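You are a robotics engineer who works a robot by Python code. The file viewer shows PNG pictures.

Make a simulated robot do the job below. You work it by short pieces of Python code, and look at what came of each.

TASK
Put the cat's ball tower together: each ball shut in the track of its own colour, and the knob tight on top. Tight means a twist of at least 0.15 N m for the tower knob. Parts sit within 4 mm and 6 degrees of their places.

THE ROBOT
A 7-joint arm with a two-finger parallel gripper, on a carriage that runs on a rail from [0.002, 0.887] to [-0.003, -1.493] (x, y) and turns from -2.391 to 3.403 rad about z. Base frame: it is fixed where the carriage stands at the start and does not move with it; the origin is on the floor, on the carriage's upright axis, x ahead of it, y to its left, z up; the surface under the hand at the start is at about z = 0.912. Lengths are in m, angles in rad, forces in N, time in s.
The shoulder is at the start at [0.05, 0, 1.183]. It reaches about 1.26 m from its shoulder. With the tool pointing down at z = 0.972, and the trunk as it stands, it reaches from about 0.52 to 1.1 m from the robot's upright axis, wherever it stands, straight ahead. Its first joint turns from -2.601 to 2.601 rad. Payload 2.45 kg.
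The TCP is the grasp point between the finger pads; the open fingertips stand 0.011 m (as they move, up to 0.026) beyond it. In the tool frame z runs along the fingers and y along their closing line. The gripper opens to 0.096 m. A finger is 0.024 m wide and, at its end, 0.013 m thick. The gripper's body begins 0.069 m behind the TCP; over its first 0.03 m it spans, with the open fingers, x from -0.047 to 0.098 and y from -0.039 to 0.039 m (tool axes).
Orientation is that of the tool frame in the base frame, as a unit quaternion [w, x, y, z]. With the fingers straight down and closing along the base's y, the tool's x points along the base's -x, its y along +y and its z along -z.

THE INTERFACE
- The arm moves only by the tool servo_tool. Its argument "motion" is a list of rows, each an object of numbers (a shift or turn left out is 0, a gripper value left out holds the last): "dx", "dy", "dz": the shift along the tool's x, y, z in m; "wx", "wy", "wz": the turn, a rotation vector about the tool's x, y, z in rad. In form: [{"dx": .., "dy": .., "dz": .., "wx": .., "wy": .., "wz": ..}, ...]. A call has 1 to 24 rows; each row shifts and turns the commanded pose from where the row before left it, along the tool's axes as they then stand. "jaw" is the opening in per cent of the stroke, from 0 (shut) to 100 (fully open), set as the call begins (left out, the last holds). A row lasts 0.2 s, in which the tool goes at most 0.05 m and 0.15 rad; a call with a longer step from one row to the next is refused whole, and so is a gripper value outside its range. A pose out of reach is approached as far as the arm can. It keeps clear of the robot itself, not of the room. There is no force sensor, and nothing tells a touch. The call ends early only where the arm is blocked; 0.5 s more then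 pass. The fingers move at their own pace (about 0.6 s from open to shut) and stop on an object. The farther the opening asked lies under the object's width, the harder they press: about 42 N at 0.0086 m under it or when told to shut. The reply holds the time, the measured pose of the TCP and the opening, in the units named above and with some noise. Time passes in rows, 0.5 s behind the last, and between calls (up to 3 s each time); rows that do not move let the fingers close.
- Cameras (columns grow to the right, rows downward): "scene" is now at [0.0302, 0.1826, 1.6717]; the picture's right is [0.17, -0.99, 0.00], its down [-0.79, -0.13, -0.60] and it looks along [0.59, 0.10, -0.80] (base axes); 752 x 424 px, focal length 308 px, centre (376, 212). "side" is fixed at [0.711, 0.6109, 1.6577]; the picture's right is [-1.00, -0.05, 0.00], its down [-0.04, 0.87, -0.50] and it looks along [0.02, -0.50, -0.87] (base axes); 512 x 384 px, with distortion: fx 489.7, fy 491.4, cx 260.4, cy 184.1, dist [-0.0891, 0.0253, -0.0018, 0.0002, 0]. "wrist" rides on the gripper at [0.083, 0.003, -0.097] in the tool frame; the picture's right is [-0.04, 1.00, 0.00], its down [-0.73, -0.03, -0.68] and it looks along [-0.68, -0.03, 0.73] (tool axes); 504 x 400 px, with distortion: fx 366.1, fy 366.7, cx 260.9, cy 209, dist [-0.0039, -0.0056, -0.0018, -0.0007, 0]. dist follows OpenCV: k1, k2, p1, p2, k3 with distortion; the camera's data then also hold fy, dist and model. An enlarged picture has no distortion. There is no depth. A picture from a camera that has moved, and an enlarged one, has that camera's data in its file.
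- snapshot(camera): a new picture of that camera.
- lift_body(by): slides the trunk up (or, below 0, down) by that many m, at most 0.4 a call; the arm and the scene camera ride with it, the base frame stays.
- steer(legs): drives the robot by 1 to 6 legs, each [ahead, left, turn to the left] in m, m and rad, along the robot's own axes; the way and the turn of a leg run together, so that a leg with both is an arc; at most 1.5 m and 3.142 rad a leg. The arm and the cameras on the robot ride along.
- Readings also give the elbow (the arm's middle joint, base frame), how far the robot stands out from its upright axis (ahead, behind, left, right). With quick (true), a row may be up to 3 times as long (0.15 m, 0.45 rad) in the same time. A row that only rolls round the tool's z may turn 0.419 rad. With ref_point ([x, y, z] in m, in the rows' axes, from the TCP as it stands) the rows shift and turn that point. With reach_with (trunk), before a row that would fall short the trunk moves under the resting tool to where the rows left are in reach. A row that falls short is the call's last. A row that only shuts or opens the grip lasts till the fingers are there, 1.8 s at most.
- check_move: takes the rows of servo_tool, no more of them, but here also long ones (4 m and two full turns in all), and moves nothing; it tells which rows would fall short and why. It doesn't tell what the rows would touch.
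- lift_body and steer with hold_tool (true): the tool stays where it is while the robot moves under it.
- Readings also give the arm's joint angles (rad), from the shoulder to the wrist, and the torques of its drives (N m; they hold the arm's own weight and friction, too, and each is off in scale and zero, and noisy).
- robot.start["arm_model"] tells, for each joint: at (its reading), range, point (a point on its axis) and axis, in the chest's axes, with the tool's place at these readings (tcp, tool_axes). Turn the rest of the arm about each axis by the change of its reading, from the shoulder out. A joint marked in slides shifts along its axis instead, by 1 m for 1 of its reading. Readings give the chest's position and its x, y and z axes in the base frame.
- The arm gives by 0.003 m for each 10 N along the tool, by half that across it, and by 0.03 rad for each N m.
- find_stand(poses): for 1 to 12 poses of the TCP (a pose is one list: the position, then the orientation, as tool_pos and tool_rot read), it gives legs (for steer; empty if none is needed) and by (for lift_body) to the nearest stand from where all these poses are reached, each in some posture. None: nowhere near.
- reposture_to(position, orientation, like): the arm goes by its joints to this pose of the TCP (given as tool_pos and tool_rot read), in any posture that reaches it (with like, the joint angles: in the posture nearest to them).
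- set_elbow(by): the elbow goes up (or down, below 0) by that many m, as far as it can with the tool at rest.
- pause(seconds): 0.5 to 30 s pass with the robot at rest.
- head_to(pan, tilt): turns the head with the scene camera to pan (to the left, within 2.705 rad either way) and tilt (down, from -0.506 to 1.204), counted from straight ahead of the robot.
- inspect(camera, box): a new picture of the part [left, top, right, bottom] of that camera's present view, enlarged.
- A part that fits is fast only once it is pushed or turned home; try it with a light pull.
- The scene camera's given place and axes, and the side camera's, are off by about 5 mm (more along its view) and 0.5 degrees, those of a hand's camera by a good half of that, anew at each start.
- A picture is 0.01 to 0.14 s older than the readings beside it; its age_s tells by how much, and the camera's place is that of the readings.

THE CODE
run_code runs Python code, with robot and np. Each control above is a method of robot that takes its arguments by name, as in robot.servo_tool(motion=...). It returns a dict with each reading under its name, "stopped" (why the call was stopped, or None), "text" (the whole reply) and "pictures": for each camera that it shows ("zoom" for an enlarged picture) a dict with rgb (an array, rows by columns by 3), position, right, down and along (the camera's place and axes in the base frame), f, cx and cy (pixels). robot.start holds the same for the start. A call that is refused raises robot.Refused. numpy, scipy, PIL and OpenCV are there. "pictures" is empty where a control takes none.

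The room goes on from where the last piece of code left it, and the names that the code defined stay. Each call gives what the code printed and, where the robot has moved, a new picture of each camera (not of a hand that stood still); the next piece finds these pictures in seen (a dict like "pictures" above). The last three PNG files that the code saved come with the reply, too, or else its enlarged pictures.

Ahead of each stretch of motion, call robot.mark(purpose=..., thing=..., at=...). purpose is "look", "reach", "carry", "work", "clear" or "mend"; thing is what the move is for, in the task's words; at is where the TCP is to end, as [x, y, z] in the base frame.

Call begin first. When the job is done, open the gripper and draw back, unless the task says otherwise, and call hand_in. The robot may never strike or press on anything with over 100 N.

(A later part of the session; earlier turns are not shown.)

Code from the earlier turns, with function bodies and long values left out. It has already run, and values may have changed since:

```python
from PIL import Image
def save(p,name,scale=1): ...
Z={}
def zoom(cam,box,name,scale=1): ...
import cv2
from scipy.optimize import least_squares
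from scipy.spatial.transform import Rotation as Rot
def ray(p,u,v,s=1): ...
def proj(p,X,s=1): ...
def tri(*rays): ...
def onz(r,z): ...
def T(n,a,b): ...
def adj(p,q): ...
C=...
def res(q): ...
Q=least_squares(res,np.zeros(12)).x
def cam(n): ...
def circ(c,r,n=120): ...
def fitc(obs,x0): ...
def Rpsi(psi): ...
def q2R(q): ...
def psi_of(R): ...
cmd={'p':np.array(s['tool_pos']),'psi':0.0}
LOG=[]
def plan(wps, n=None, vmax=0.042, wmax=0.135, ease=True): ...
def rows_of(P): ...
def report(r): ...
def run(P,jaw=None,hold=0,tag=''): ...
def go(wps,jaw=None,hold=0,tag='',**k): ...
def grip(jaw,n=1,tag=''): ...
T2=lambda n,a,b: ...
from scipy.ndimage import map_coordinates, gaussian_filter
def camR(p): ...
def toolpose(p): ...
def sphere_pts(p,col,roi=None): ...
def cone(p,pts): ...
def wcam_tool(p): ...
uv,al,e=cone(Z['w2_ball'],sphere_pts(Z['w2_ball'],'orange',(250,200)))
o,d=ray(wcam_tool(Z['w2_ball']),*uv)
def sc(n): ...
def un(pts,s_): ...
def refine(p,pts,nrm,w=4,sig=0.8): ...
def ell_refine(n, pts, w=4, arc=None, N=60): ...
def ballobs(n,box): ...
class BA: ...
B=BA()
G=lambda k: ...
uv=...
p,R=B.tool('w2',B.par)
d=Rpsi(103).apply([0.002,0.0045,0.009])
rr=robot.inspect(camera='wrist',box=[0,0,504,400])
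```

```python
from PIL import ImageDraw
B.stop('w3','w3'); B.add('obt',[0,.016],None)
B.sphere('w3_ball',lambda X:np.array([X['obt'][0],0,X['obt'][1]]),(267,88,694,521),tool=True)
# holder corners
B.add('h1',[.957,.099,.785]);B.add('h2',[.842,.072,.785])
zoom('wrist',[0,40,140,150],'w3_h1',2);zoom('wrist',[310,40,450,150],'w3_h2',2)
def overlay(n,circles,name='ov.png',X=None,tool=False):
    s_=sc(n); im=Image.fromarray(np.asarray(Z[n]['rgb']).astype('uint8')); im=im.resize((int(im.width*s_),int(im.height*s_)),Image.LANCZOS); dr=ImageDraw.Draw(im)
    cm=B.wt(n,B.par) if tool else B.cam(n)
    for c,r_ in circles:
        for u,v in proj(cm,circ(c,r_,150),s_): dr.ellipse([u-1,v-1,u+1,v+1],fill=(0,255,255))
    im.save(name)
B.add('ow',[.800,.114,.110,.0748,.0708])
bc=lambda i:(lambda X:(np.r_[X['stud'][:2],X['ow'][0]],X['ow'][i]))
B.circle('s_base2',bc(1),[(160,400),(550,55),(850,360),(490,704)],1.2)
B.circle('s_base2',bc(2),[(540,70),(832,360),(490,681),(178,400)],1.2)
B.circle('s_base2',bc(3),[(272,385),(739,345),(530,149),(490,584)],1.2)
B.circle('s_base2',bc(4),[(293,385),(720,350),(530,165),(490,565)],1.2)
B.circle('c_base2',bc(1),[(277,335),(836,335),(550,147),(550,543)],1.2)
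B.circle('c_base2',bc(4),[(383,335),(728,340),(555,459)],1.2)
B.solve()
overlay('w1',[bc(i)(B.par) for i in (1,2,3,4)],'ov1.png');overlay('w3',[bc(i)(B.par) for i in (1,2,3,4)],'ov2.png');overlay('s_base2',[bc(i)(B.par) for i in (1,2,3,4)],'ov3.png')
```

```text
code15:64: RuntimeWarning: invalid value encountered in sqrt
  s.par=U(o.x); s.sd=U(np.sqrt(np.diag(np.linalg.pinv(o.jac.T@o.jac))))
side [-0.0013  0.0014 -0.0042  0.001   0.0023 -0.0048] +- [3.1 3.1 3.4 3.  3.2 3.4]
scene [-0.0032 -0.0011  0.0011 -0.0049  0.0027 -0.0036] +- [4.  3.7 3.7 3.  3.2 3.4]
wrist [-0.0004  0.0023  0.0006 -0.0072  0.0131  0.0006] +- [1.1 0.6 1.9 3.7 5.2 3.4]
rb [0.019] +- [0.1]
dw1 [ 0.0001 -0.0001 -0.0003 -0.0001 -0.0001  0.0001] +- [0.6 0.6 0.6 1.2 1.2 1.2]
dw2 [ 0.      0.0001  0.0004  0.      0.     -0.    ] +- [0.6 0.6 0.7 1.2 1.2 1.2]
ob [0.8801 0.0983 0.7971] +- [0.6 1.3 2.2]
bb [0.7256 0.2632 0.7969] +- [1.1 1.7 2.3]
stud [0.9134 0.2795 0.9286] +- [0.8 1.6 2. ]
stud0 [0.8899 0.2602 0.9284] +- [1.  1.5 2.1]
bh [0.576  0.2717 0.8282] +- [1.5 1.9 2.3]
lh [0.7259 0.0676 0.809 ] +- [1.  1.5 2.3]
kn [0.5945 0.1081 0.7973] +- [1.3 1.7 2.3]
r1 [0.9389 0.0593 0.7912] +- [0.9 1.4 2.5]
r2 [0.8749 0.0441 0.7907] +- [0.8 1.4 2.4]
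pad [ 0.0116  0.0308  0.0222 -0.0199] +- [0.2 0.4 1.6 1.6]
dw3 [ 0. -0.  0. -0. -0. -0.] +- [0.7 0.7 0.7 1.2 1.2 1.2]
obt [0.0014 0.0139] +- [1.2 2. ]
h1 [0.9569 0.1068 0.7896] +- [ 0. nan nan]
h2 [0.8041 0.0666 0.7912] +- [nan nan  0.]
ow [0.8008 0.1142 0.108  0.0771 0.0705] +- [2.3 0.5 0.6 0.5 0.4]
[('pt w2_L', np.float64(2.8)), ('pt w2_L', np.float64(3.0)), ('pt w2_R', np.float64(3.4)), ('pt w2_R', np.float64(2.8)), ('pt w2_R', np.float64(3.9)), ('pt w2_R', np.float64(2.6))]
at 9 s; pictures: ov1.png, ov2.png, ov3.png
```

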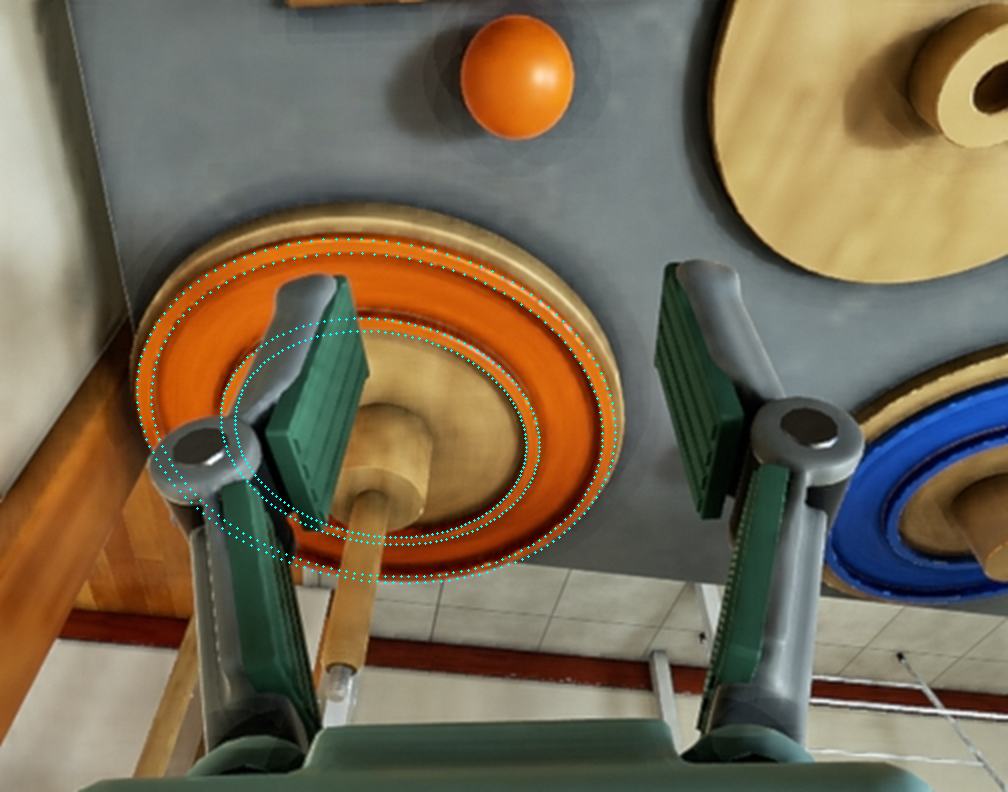

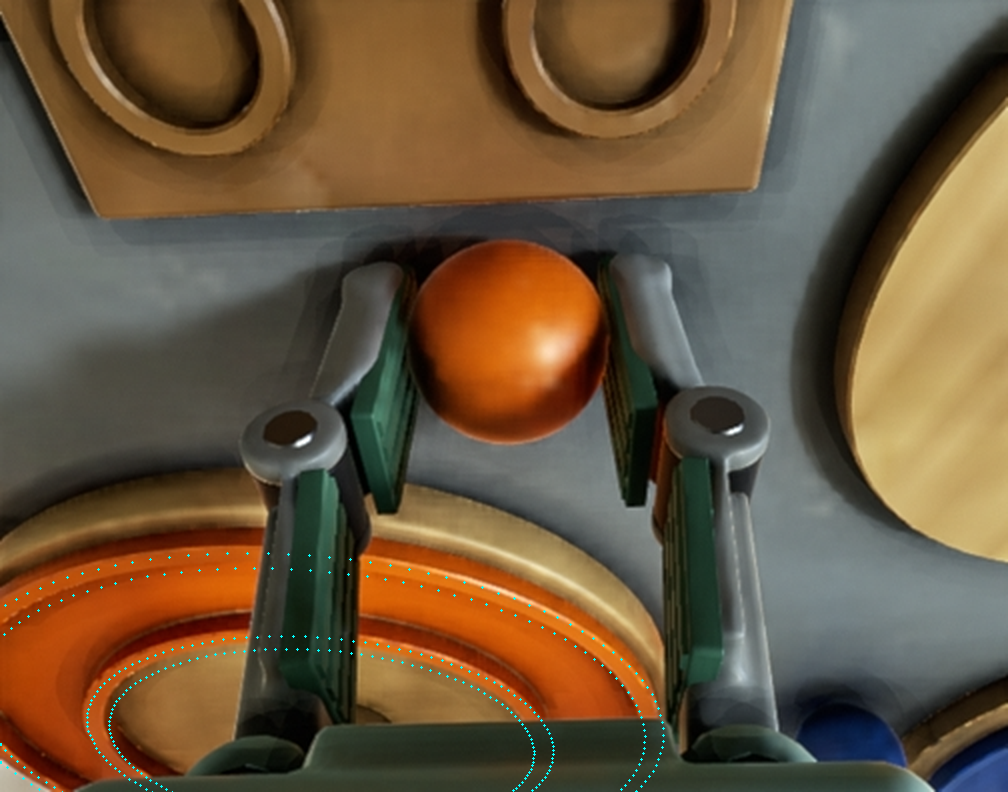

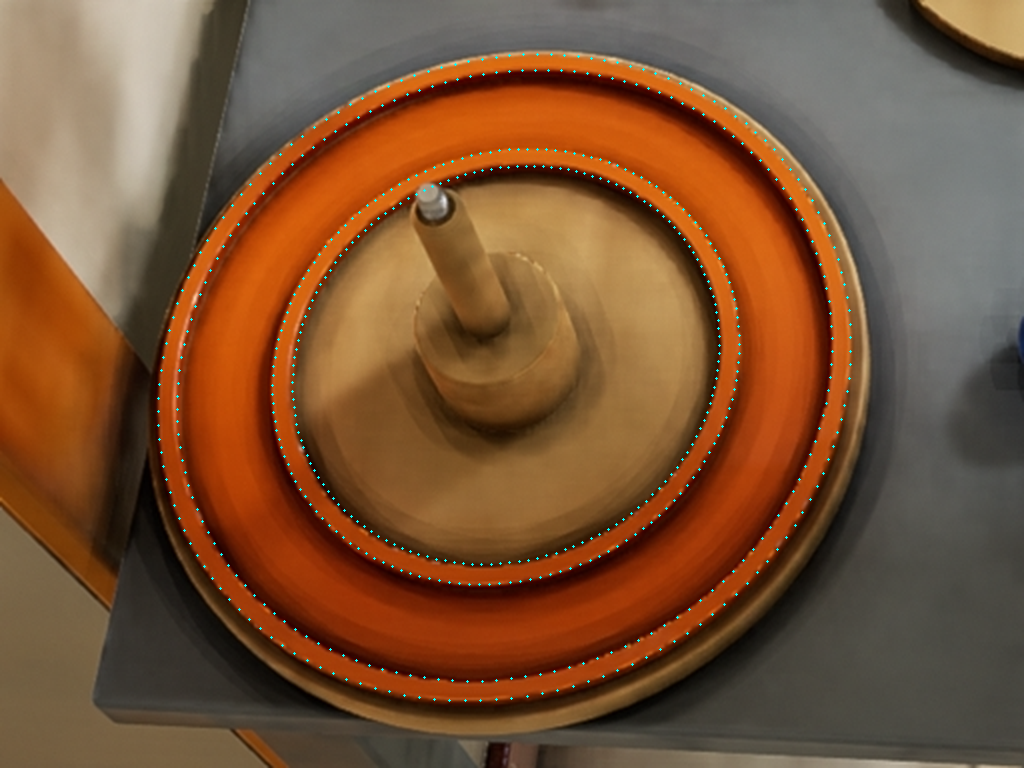

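```python
for k in('h1','h2'): B.par.pop(k)
robot.mark(purpose='carry',thing='orange ball',at=[0.898,0.190,0.829])
r=go([(0.883,0.104,0.838,102),(0.891,0.148,0.857,90),(0.8975,0.187,0.846,81),(0.898,0.190,0.8295,80)],vmax=0.02,tag='orange_place')
rr=robot.inspect(camera='wrist',box=[0,0,504,400]); Z['w4']=rr['pictures']['zoom']; print(toolpose(Z['w4'])[0]); B.stop('w4','w4')
overlay('w4',[bc(i)(B.par) for i in (1,2,3,4)],'ov1.png')
zoom('side',[110,160,220,260],'s_op',2)
```

```text
t 10.7 pos [0.8985, 0.1916, 0.8278] err mm [ 0.5  1.6 -1.7] psi 80.0 roterr [0.0002 0.0028 0.0004] open 0.037 stopped None
   q [-0.222, 1.414, 0.206, 0.215, 0.0, -1.415, -1.175] tau [-0.24, 32.83, -5.77, -4.09, 0.06, 0.05, 0.07] chest [0.0011, -0.0008, 1.1835]
[0.8978 0.1923 0.829 ]
at 11 s; pictures: scene, wrist, side, ov1.png, s_op.png
```

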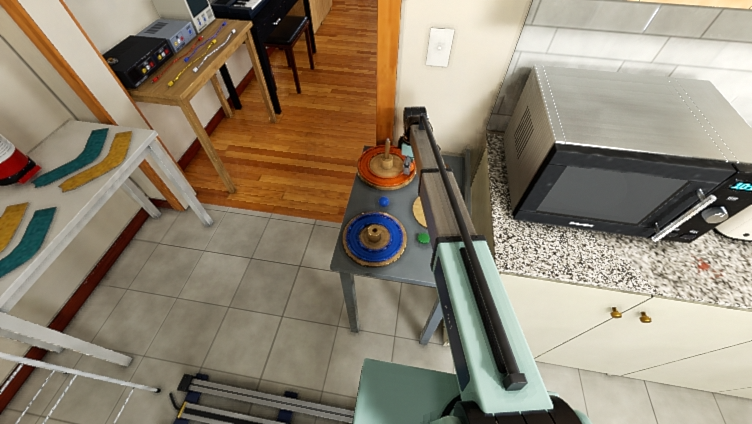

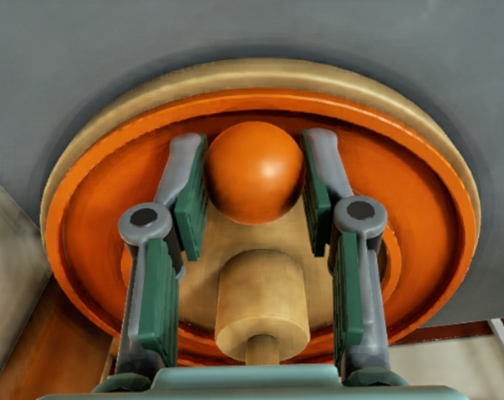

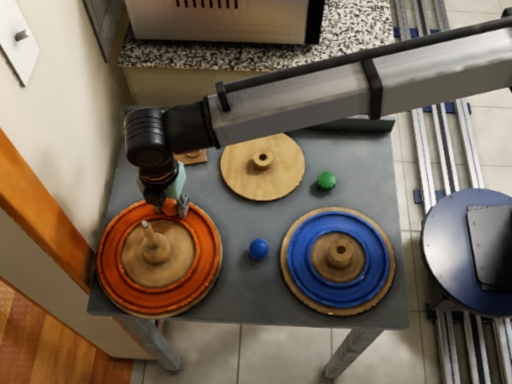

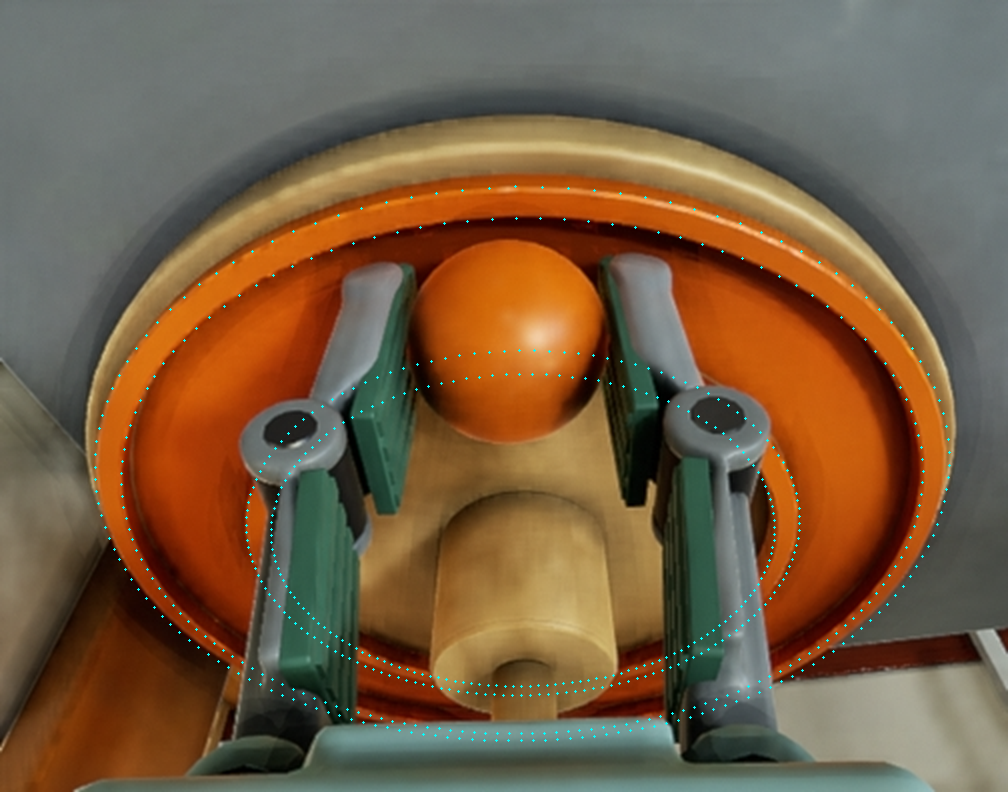

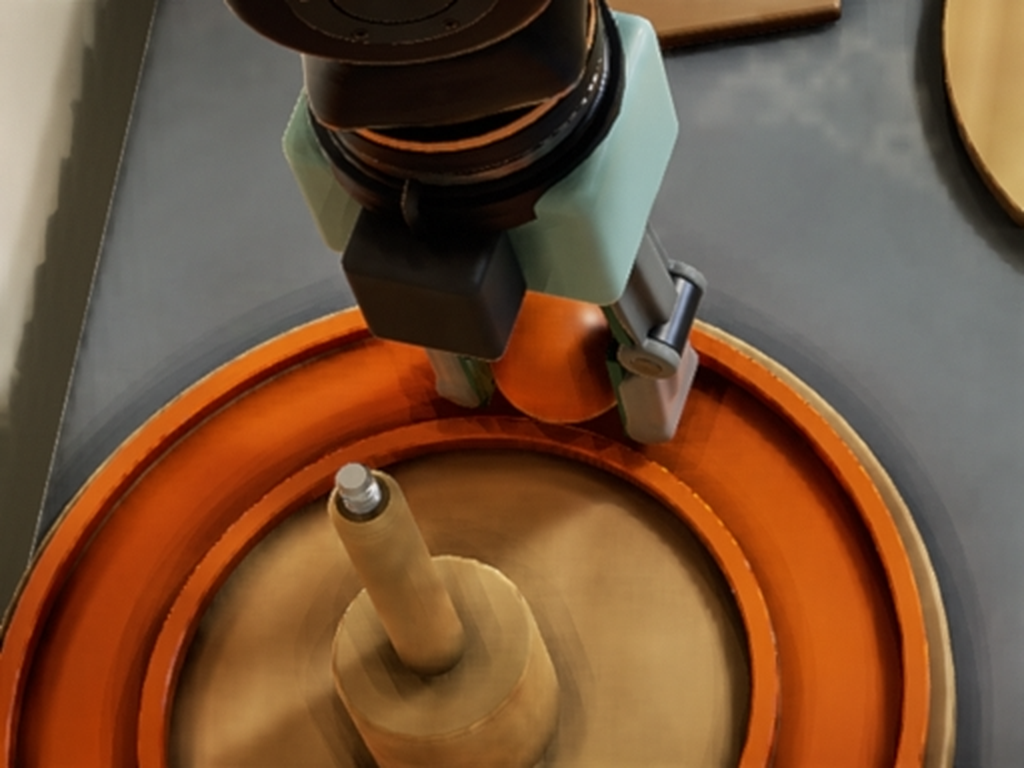

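```python
zoom('wrist',[195,235,325,375],'w4_hub',2)
robot.mark(purpose='clear',thing='orange ball',at=[0.89,0.187,0.87])
r=grip(56,1,'orange_release')
robot.mark(purpose='reach',thing='blue tier',at=[0.576,0.272,0.823])
r=go([(0.895,0.188,0.868,80),(0.84,0.19,0.915,66),(0.70,0.235,0.925,30),(0.60,0.268,0.905,4),(0.577,0.272,0.885,0)],jaw=70,tag='above_blue')
rr=robot.inspect(camera='wrist',box=[0,0,504,400]); Z['w5']=rr['pictures']['zoom']; print(toolpose(Z['w5'])[0]); B.stop('w5','w5'); save(Z['w5'],'w5.png',2)
zoom('wrist',[185,40,345,200],'w5_hub',2)
```

```text
t 11.5 pos [0.8984, 0.1912, 0.8286] err mm [ 0.4  1.2 -0.9] psi 80.0 roterr [0.0002 0.0028 0.0004] open 0.0536 stopped None
   q [-0.222, 1.414, 0.204, 0.215, 0.0, -1.415, -1.175] tau [-0.31, 33.03, -6.03, -4.05, 0.09, -0.02, 0.02] chest [0.001, -0.0008, 1.1835]
t 14.9 pos [0.5778, 0.274, 0.8838] err mm [ 0.8  2.  -1.2] psi 0.2 roterr [-0.004 -0.006  0.004] open 0.0676 stopped None
   q [-0.482, 1.433, 0.065, 0.073, -0.005, -1.429, 0.478] tau [0.11, 22.46, -4.98, -3.6, 0.16, -0.12, -0.04] chest [0.001, -0.0008, 1.1835]
[0.5766 0.2744 0.8835]
at 15 s; pictures: scene, wrist, side, w4_hub.png, w5.png, w5_hub.png
```

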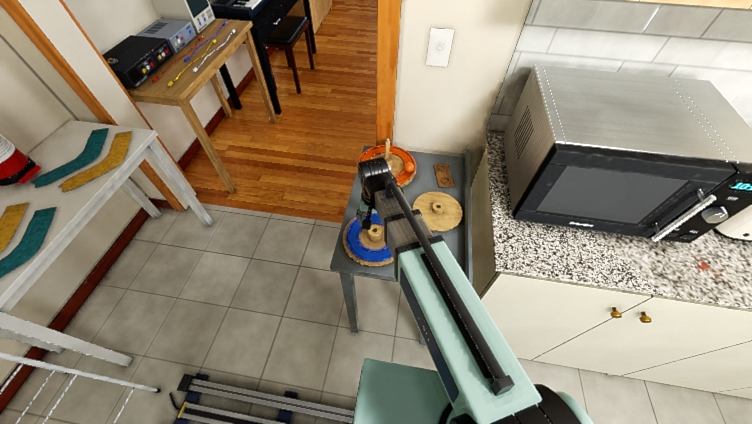

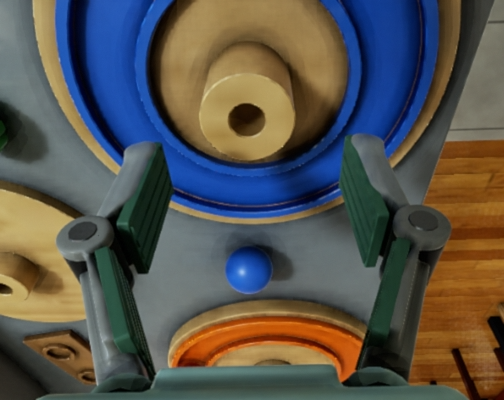

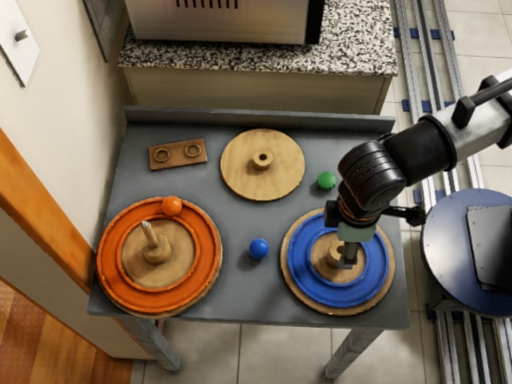

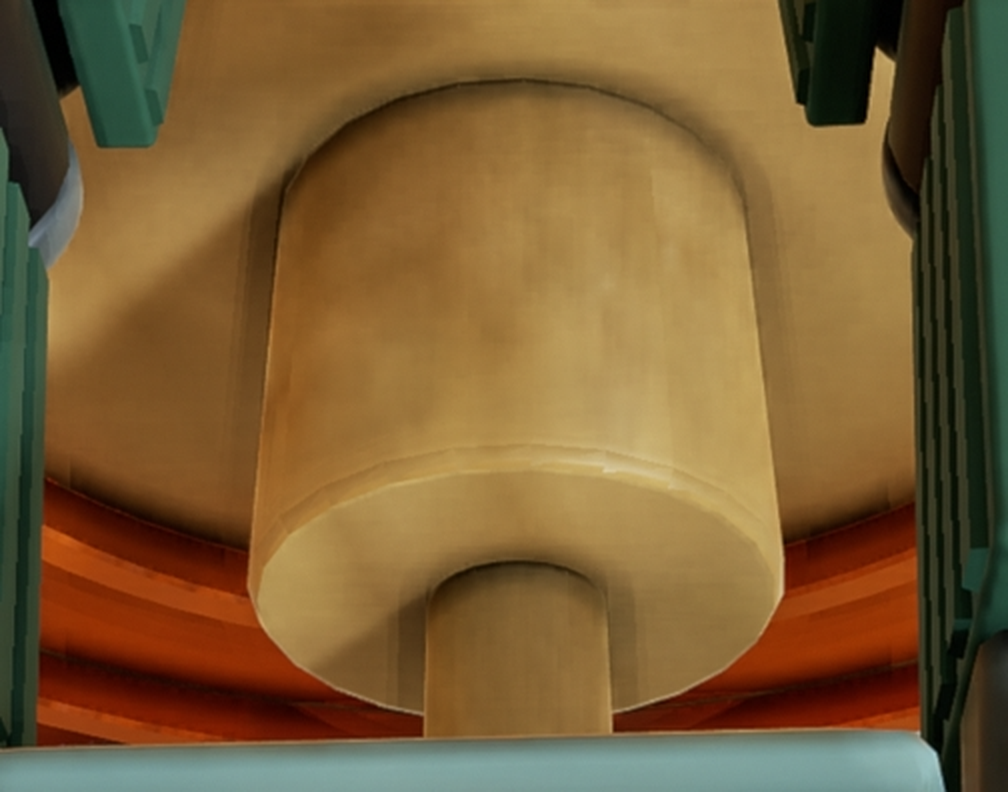

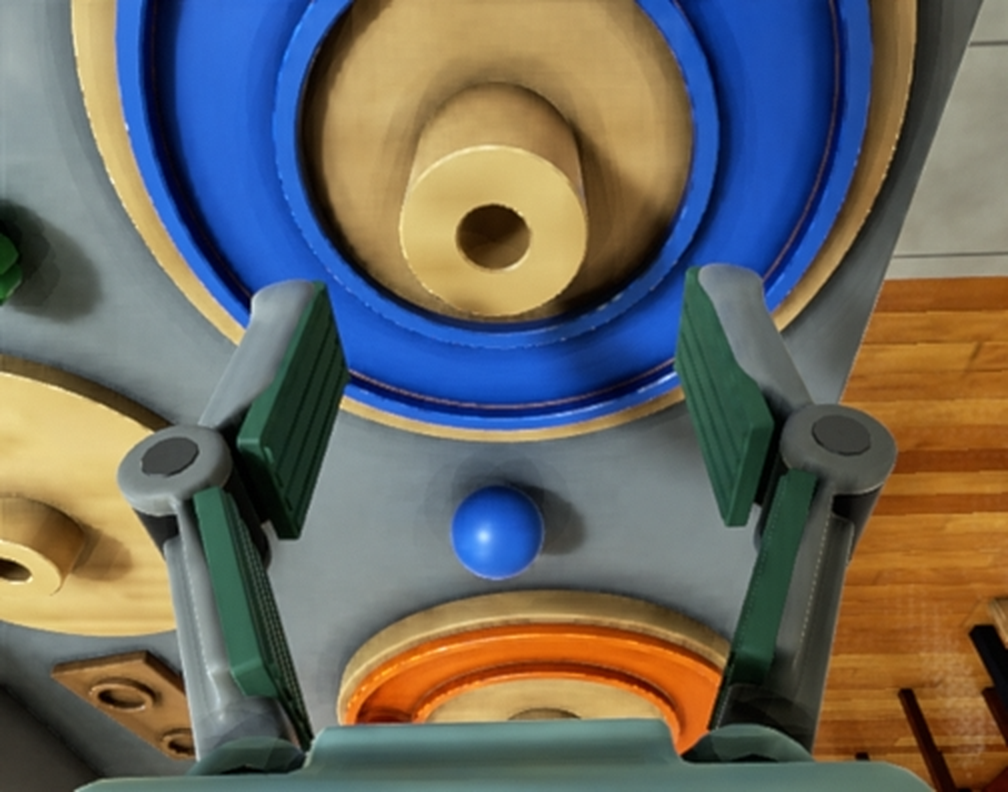

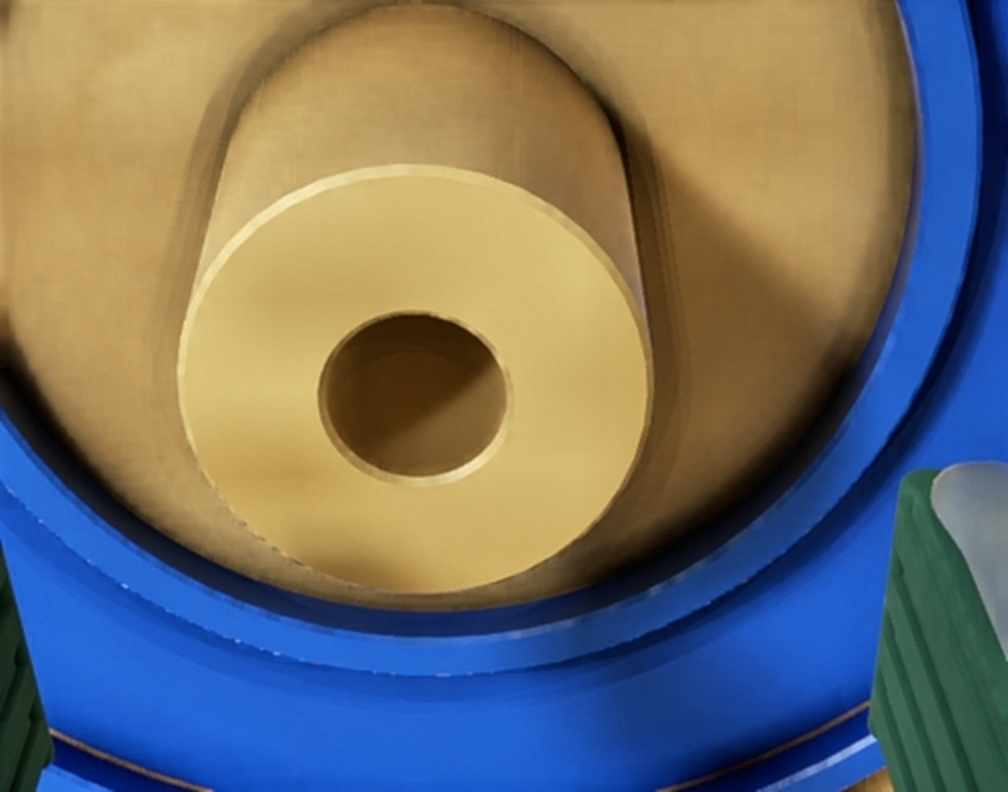

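```python
zoom('wrist',[210,235,290,305],'w5_ball',2)
B.add('hub',[.8355,.0222,.0238,.794,.0078])
sc_=lambda kz,iz,kr,ir,kc='stud':(lambda X:(np.r_[X[kc][:2],X[kz][iz]],X[kr][ir]))
B.circle('w4_hub',sc_('hub',0,'hub',1),[(258,600),(778,590),(520,470),(400,486),(640,482),(330,688),(700,688)],2)
B.circle('w4_hub',sc_('hub',3,'hub',2),[(520,80),(400,98),(640,103),(310,155),(720,162)],2)
B.circle('w4_hub',sc_('hub',0,'hub',4),[(518,561),(470,569),(566,568),(432,597),(603,595)],2)
B.circle('c_base2',sc_('hub',0,'hub',2),[(499,272),(619,272),(558,311)],1.5)
B.circle('s_base2',sc_('hub',0,'hub',2),[(415,322),(562,315),(485,384),(510,254)],1.5)
B.circle('c_base2',sc_('hub',3,'hub',2),[(556,385),(520,373),(595,373)],1.5)
B.circle('s_base2',sc_('hub',3,'hub',2),[(500,428),(560,398),(460,416)],1.5)
B.circle('w4',bc(2),[(520,217),(300,262),(740,255),(123,460),(921,450)],1)
B.circle('w4',bc(1),[(520,187),(98,460),(947,450)],1)
B.add('bw',[.794,.0949,.0887,.0588,.0525,.0218,.0087])
bl=lambda i:sc_('bw',0,'bw',i,'bh'); blh=lambda i:sc_('bh',2,'bw',i,'bh')
B.circle('w5_hub',blh(6),[(319,398),(512,398),(415,311),(418,486),(347,336),(483,336),(348,460),(484,460)],1.5)
B.circle('w5_hub',blh(5),[(179,375),(652,385),(415,166),(425,594)],2)
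B.circle('s_blue',blh(5),[(457,318),(598,320),(528,254),(528,385)],1);B.circle('c_blue',blh(5),[(475,240),(602,240),(538,187),(538,293)],1)
B.circle('s_blue',bl(1),[(216,360),(811,385),(490,95),(530,653)]);B.circle('c_blue',bl(1),[(268,305),(806,310),(535,77),(540,535)])
B.circle('s_blue',bl(4),[(347,360),(677,365),(500,210),(520,518)]);B.circle('c_blue',bl(4),[(389,297),(686,295),(540,170),(540,422)])
B.circle('w5_hub',bl(4),[(440,636),(917,130),(100,488),(760,515)],2)
B.circle('w5_hub',bl(3),[(440,676),(980,130),(60,523),(800,543)],2)
B.circle('w5',bl(1),[(117,30),(872,30),(510,429),(200,268),(800,262)],1)
B.solve()
overlay('w5',[bl(i)(B.par) for i in (1,3,4)]+[blh(i)(B.par) for i in (5,6)]+[bc(i)(B.par) for i in (1,2,3,4)],'ov1.png')
overlay('w4_hub',[sc_('hub',0,'hub',1)(B.par),sc_('hub',3,'hub',2)(B.par),sc_('hub',0,'hub',4)(B.par)],'ov2.png')
print(proj(B.cam('w5'),B.par['bb'],2))
```

```text
side [-0.0008  0.0014 -0.004   0.0004  0.0034 -0.0035] +- [2.8 2.4 2.8 2.6 2.7 2.3]
scene [-0.0022 -0.0016  0.0008 -0.0064  0.003  -0.002 ] +- [2.8 2.9 3.2 2.7 2.5 2.2]
wrist [ 0.0007  0.0025  0.0005 -0.0048  0.0077  0.0007] +- [0.9 0.4 1.6 2.4 3.4 2.8]
rb [0.019] +- [0.1]
dw1 [-0.     -0.0006 -0.0011 -0.0005 -0.0001  0.0002] +- [0.5 0.6 0.7 1.2 1.2 1.2]
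dw2 [ 0.0001  0.0002  0.0002  0.     -0.     -0.    ] +- [0.5 0.5 0.6 1.2 1.2 1.2]
ob [0.8803 0.098  0.7975] +- [0.5 0.8 1.7]
bb [0.7256 0.2624 0.7971] +- [0.7 0.7 1.8]
stud [0.9135 0.2791 0.9292] +- [0.5 0.6 1.7]
stud0 [0.8901 0.2599 0.9283] +- [0.9 0.7 1.8]
bh [0.5762 0.2708 0.8289] +- [0.8 0.7 1.7]
lh [0.7262 0.067  0.8095] +- [0.7 0.9 1.8]
kn [0.5947 0.1073 0.7979] +- [0.8 0.8 1.7]
r1 [0.9391 0.059  0.7915] +- [0.7 1.  2. ]
r2 [0.8752 0.0438 0.7911] +- [0.7 1.  1.9]
pad [ 0.0118  0.031   0.0222 -0.0199] +- [0.2 0.3 1.6 1.5]
dw3 [-0. -0. -0. -0.  0. -0.] +- [0.7 0.7 0.7 1.2 1.2 1.2]
obt [0.0019 0.0132] +- [0.8 1.7]
ow [0.8011 0.114  0.1081 0.0771 0.0705] +- [1.7 0.4 0.4 0.5 0.4]
dw4 [-0.      0.0001  0.0004  0.0003 -0.0001  0.    ] +- [0.5 0.5 0.6 1.2 1.2 1.2]
dw5 [-0.      0.0002  0.0003 -0.0003 -0.0003 -0.    ] +- [0.6 0.6 0.6 1.2 1.2 1.2]
hub [0.8358 0.0228 0.0233 0.7945 0.0079] +- [1.7 0.2 0.3 1.8 0.3]
bw [0.7939 0.0951 0.111  0.0584 0.0524 0.0218 0.009 ] +- [1.7 0.3 0.  0.4 0.2 0.2 0.1]
[('pt w2_L', np.float64(2.8)), ('pt w2_L', np.float64(2.9)), ('pt w2_R', np.float64(3.7)), ('pt w2_R', np.float64(3.0)), ('pt w2_R', np.float64(4.1)), ('pt w2_R', np.float64(2.9)), ('circ w5_hub', np.float64(4.4)), ('circ w5', np.float64(4.1))]
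[[499.125  530.6311]]
at 15 s; pictures: w5_ball.png, ov1.png, ov2.png
```

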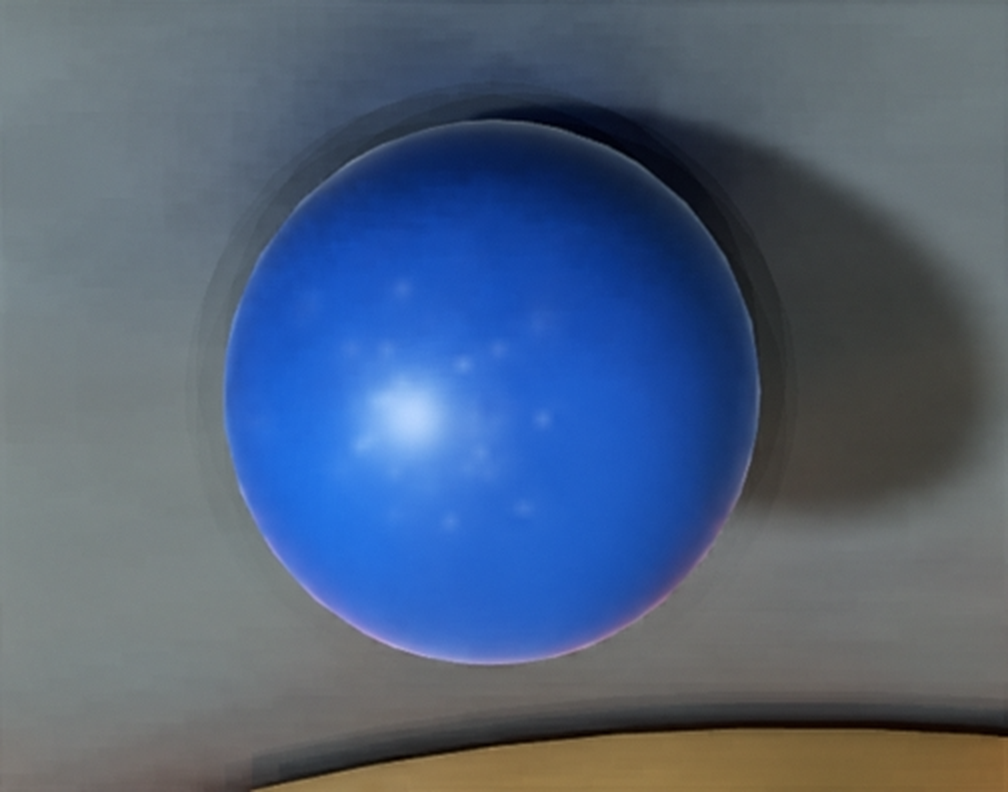

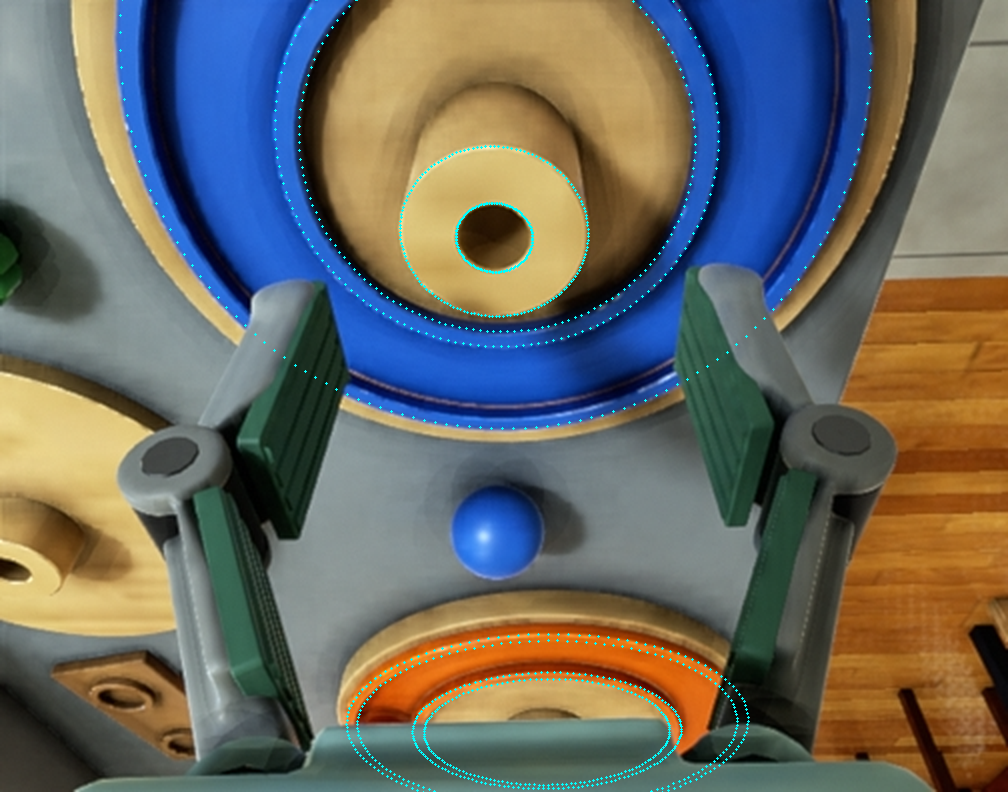

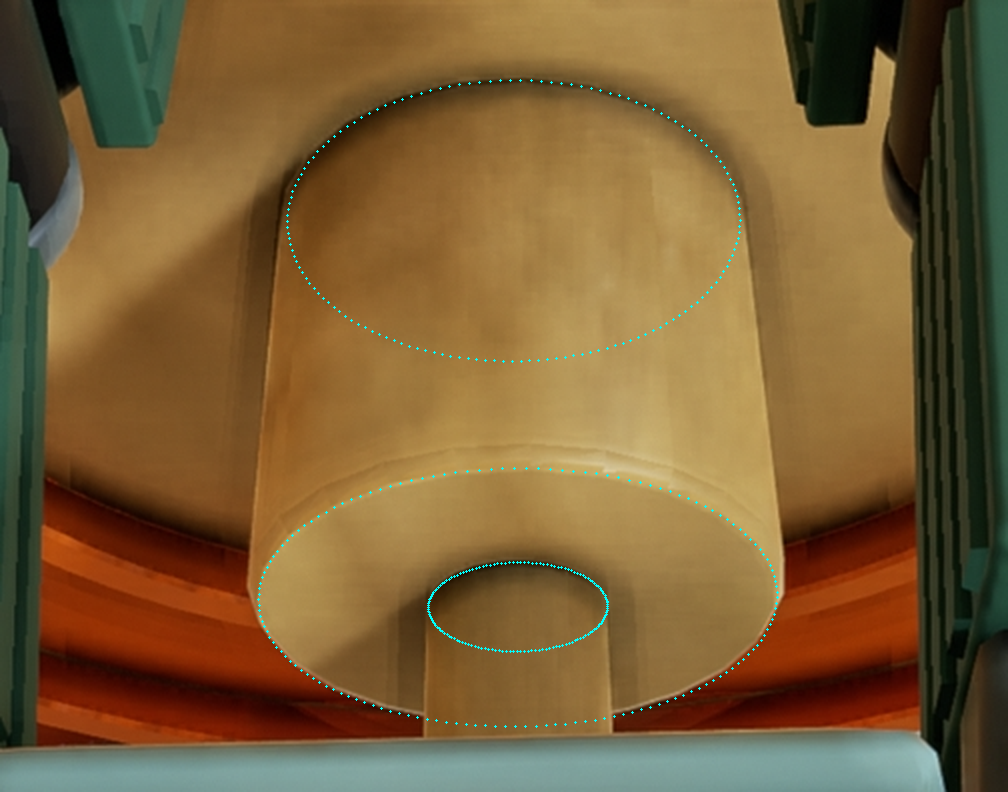

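```python
B.pri['bw']=(np.array([.794,.0949,.0887,.0588,.0525,.0218,.0087]),np.array([.02,.02,.001,.02,.02,.02,.02]))
B.par['bw'][2]=.0887
B.sphere('w5_ball',G('bb'),(224,119,760,664))
def wfull(k):
    rr=robot.inspect(camera='wrist',box=[0,0,504,400]); Z[k]=rr['pictures']['zoom']; B.stop(k,k); p,R=toolpose(Z[k]); print(k,'cam-derived tcp',p,'err',np.round((p-cmd['p'])*1000,1),'tilt',np.round((Rot.from_matrix(R)*Rpsi(cmd['psi']).inv()).as_rotvec(),4))
robot.mark(purpose='reach',thing='blue tier',at=[0.576,0.271,0.823])
r=go([(0.5763,0.2693,0.824,0)],vmax=0.022,tag='at_blue')
wfull('w6'); zoom('wrist',[160,130,350,320],'w6_hub',2)
overlay('w6_hub',[blh(i)(B.par) for i in (5,6)],'ov1.png')
```

```text
t 16.3 pos [0.5746, 0.2689, 0.8225] err mm [-1.7 -0.4 -1.5] psi 0.3 roterr [-0.004 -0.004  0.006] open 0.0676 stopped None
   q [-0.476, 1.333, 0.07, 0.079, -0.005, -1.332, 0.471] tau [-0.27, 21.92, -9.19, -6.26, 0.11, 0.06, 0.01] chest [0.001, -0.0008, 1.1835]
w6 cam-derived tcp [0.577  0.2703 0.8251] err [0.7 1.  1.1] tilt [-0.0012 -0.0044  0.0046]
at 16 s; pictures: scene, wrist, side, w6_hub.png, ov1.png
```

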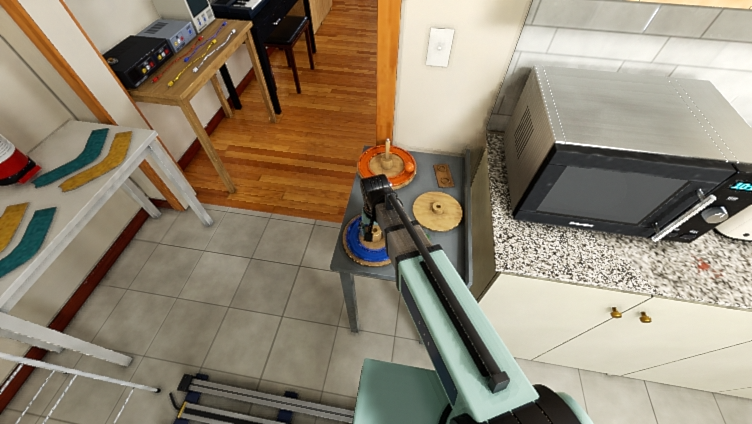

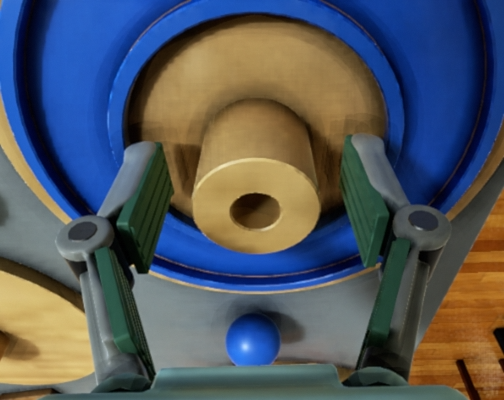

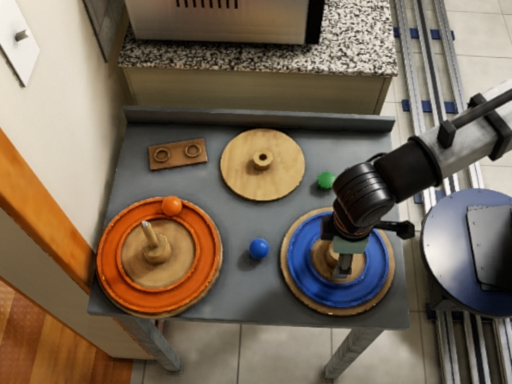

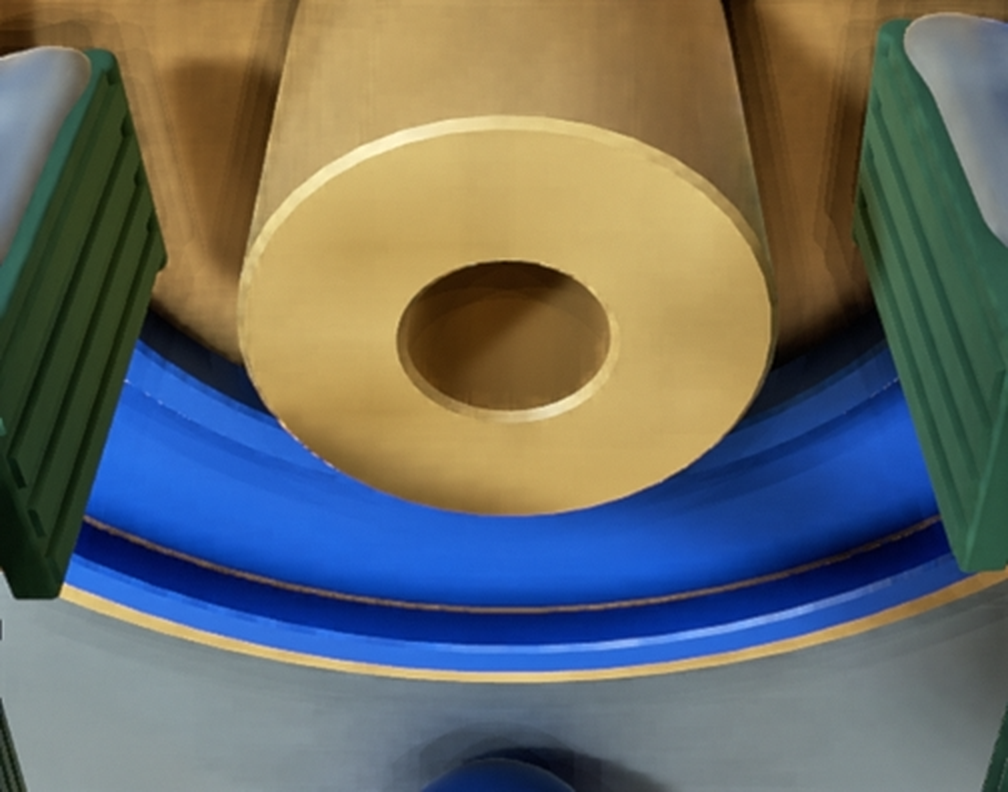

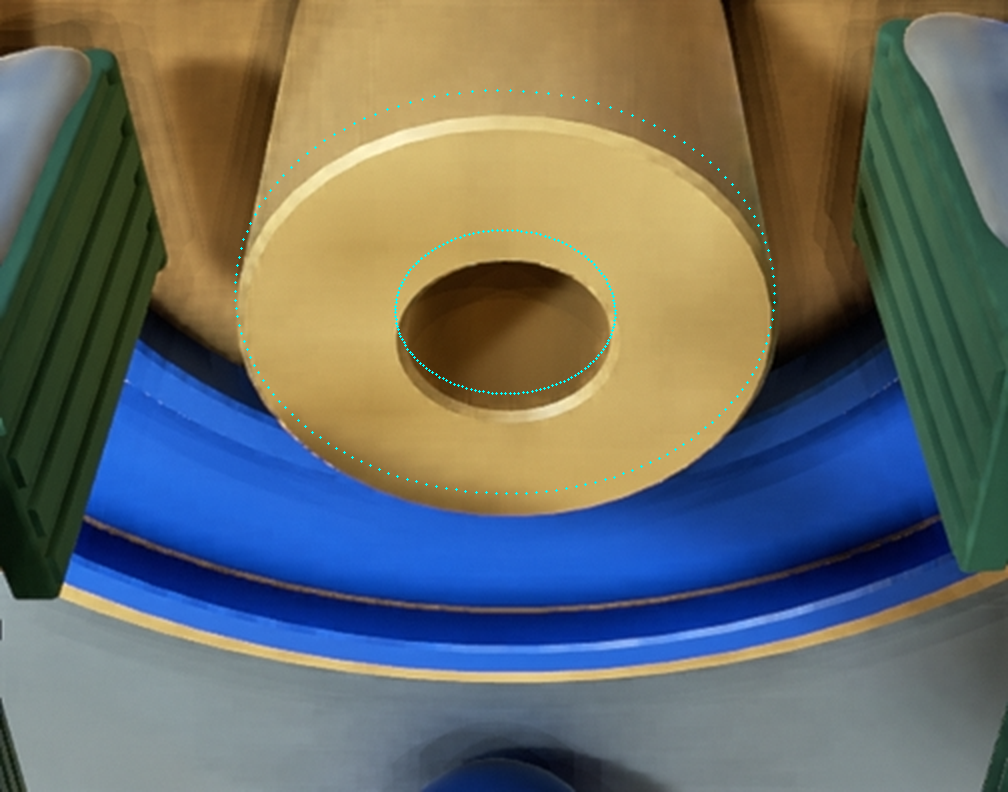

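```python
def usereading(k,rs):
    p,R=B.pose[k]; p0=toolpose(Z[k])[0]; P=np.array([p0]+[np.array(x['tool_pos']) for x in rs]); B.pose[k]=(P.mean(0),R); B.pri['d'+k]=(np.zeros(6),np.array([.0011/np.sqrt(len(P))]*3+[.0015]*3))
L=dict(LOG)
for k,t in dict(w1=['above_orange'],w2=['at_orange'],w3=['orange_deep','orange_grip'],w4=['orange_place','orange_release'],w5=['above_blue'],w6=['at_blue']).items(): usereading(k,[L[x] for x in t])
B.circle('w6_hub',blh(6),[(397,340),(620,340),(508,259),(512,422),(430,283),(585,283),(432,398),(590,398)],1.5)
B.circle('w6_hub',blh(5),[(241,318),(775,318),(505,119),(515,517)],2)
B.circle('w6',bl(1),[(510,577),(0,80),(1000,240)][:1],1)
B.solve()
p,R=B.tool('w6',B.par); print('hub in tool',R.T@(B.par['bh']-p),p)
```

```text
side [-0.0006  0.0007 -0.0045  0.0002  0.003  -0.0041] +- [2.7 2.3 2.8 2.5 2.7 2.2]
scene [-0.0007 -0.0004  0.0007 -0.0072  0.0037 -0.0035] +- [2.5 2.7 3.2 2.6 2.4 2. ]
wrist [ 0.0007  0.0024  0.0004 -0.0055  0.0084  0.0001] +- [0.8 0.4 1.6 2.2 2.9 2.3]
rb [0.019] +- [0.1]
dw1 [ 0.0001 -0.0002 -0.0006 -0.0005  0.0002 -0.0002] +- [0.5 0.6 0.6 1.5 1.4 1.4]
dw2 [ 0.0001 -0.0002 -0.0003 -0.     -0.      0.    ] +- [0.5 0.5 0.6 1.5 1.5 1.5]
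ob [0.8805 0.0973 0.7975] +- [0.5 0.7 1.6]
bb [0.7259 0.2617 0.7974] +- [0.7 0.5 1.7]
stud [0.9137 0.2783 0.929 ] +- [0.5 0.6 1.7]
stud0 [0.8902 0.2592 0.9283] +- [0.8 0.7 1.8]
bh [0.5766 0.2705 0.8291] +- [0.8 0.5 1.6]
lh [0.7263 0.0666 0.8097] +- [0.7 0.8 1.8]
kn [0.595  0.1071 0.7982] +- [0.8 0.7 1.7]
r1 [0.9392 0.0582 0.7915] +- [0.7 1.  1.9]
r2 [0.8753 0.0431 0.7912] +- [0.7 0.9 1.9]
pad [ 0.0118  0.031   0.0222 -0.02  ] +- [0.2 0.3 1.6 1.5]
dw3 [-0. -0. -0.  0. -0.  0.] +- [0.6 0.6 0.6 1.5 1.5 1.5]
obt [0.002  0.0131] +- [0.7 1.6]
ow [0.801  0.1139 0.108  0.0771 0.0705] +- [1.7 0.4 0.4 0.5 0.4]
dw4 [-0.0001  0.0001  0.0006  0.0005 -0.0002  0.0001] +- [0.4 0.5 0.6 1.5 1.4 1.5]
dw5 [-0.0001  0.0001  0.0003 -0.0005 -0.0005  0.0005] +- [0.6 0.5 0.6 1.5 1.5 1.4]
hub [0.8356 0.0228 0.0233 0.7944 0.0079] +- [1.7 0.2 0.3 1.8 0.3]
bw [0.7945 0.0951 0.0887 0.0583 0.0523 0.0218 0.009 ] +- [1.7 0.3 1.  0.4 0.2 0.1 0.1]
dw6 [ 0.0001  0.0001 -0.0002  0.      0.0006  0.    ] +- [0.6 0.5 0.6 1.5 1.5 1.5]
[('pt w2_L', np.float64(2.8)), ('pt w2_L', np.float64(3.0)), ('pt w2_R', np.float64(3.7)), ('pt w2_R', np.float64(2.9)), ('pt w2_R', np.float64(4.0)), ('pt w2_R', np.float64(2.9)), ('circ s_base2', np.float64(2.0)), ('circ w5_hub', np.float64(4.6)), ('circ w5_hub', np.float64(2.1)), ('circ w5', np.float64(4.2))]
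hub in tool [-0.0007  0.0007 -0.0055] [0.5759 0.2697 0.8235]
at 16 s; pictures: none, as the robot has not moved
```

```python
r=grip(25,1,'blue_grip')
zoom('wrist',[160,130,350,320],'w7_hub',2); wfull('w7')
robot.mark(purpose='carry',thing='blue tier',at=[0.914,0.278,0.881])
r=go([(0.580,0.2695,0.865,0),(0.65,0.271,0.95,0),(0.78,0.274,0.995,0),(0.88,0.2765,0.992,0),(0.9135,0.277,0.985,0)],vmax=0.03,tag='blue_above_post')
wfull('w8'); zoom('wrist',[160,130,350,320],'w8_hub',2)
zoom('side',[50,135,235,323],'s_t8',2)
zoom('scene',[340,100,440,195],'c_t8',1.5)
```

```text
t 17.1 pos [0.5744, 0.269, 0.8227] err mm [-1.9 -0.3 -1.3] psi -0.1 roterr [ 0.    -0.004 -0.002] open 0.044 stopped None
   q [-0.476, 1.333, 0.07, 0.079, -0.003, -1.332, 0.478] tau [-0.01, 22.1, -8.93, -6.29, 0.04, -0.04, 0.04] chest [0.001, -0.0008, 1.1835]
w7 cam-derived tcp [0.5752 0.2703 0.8241] err [-1.1  1.   0.1] tilt [-0.0005 -0.0037 -0.0008]
t 21.1 pos [0.9135, 0.2758, 0.9865] err mm [-0.  -1.2  1.5] psi -0.1 roterr [-0.002 -0.004 -0.002] open 0.044 stopped None
   q [-0.311, 1.592, 0.218, 0.227, -0.003, -1.588, 0.312] tau [-0.36, 38.08, 0.89, 0.04, 0.05, 0.06, 0.04] chest [0.0012, -0.0007, 1.1835]
w8 cam-derived tcp [0.9147 0.2781 0.9849] err [ 1.2  1.1 -0.1] tilt [-0.0014 -0.0023 -0.0038]
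at 21 s; pictures: scene, wrist, side, w8_hub.png, s_t8.png, c_t8.png
```

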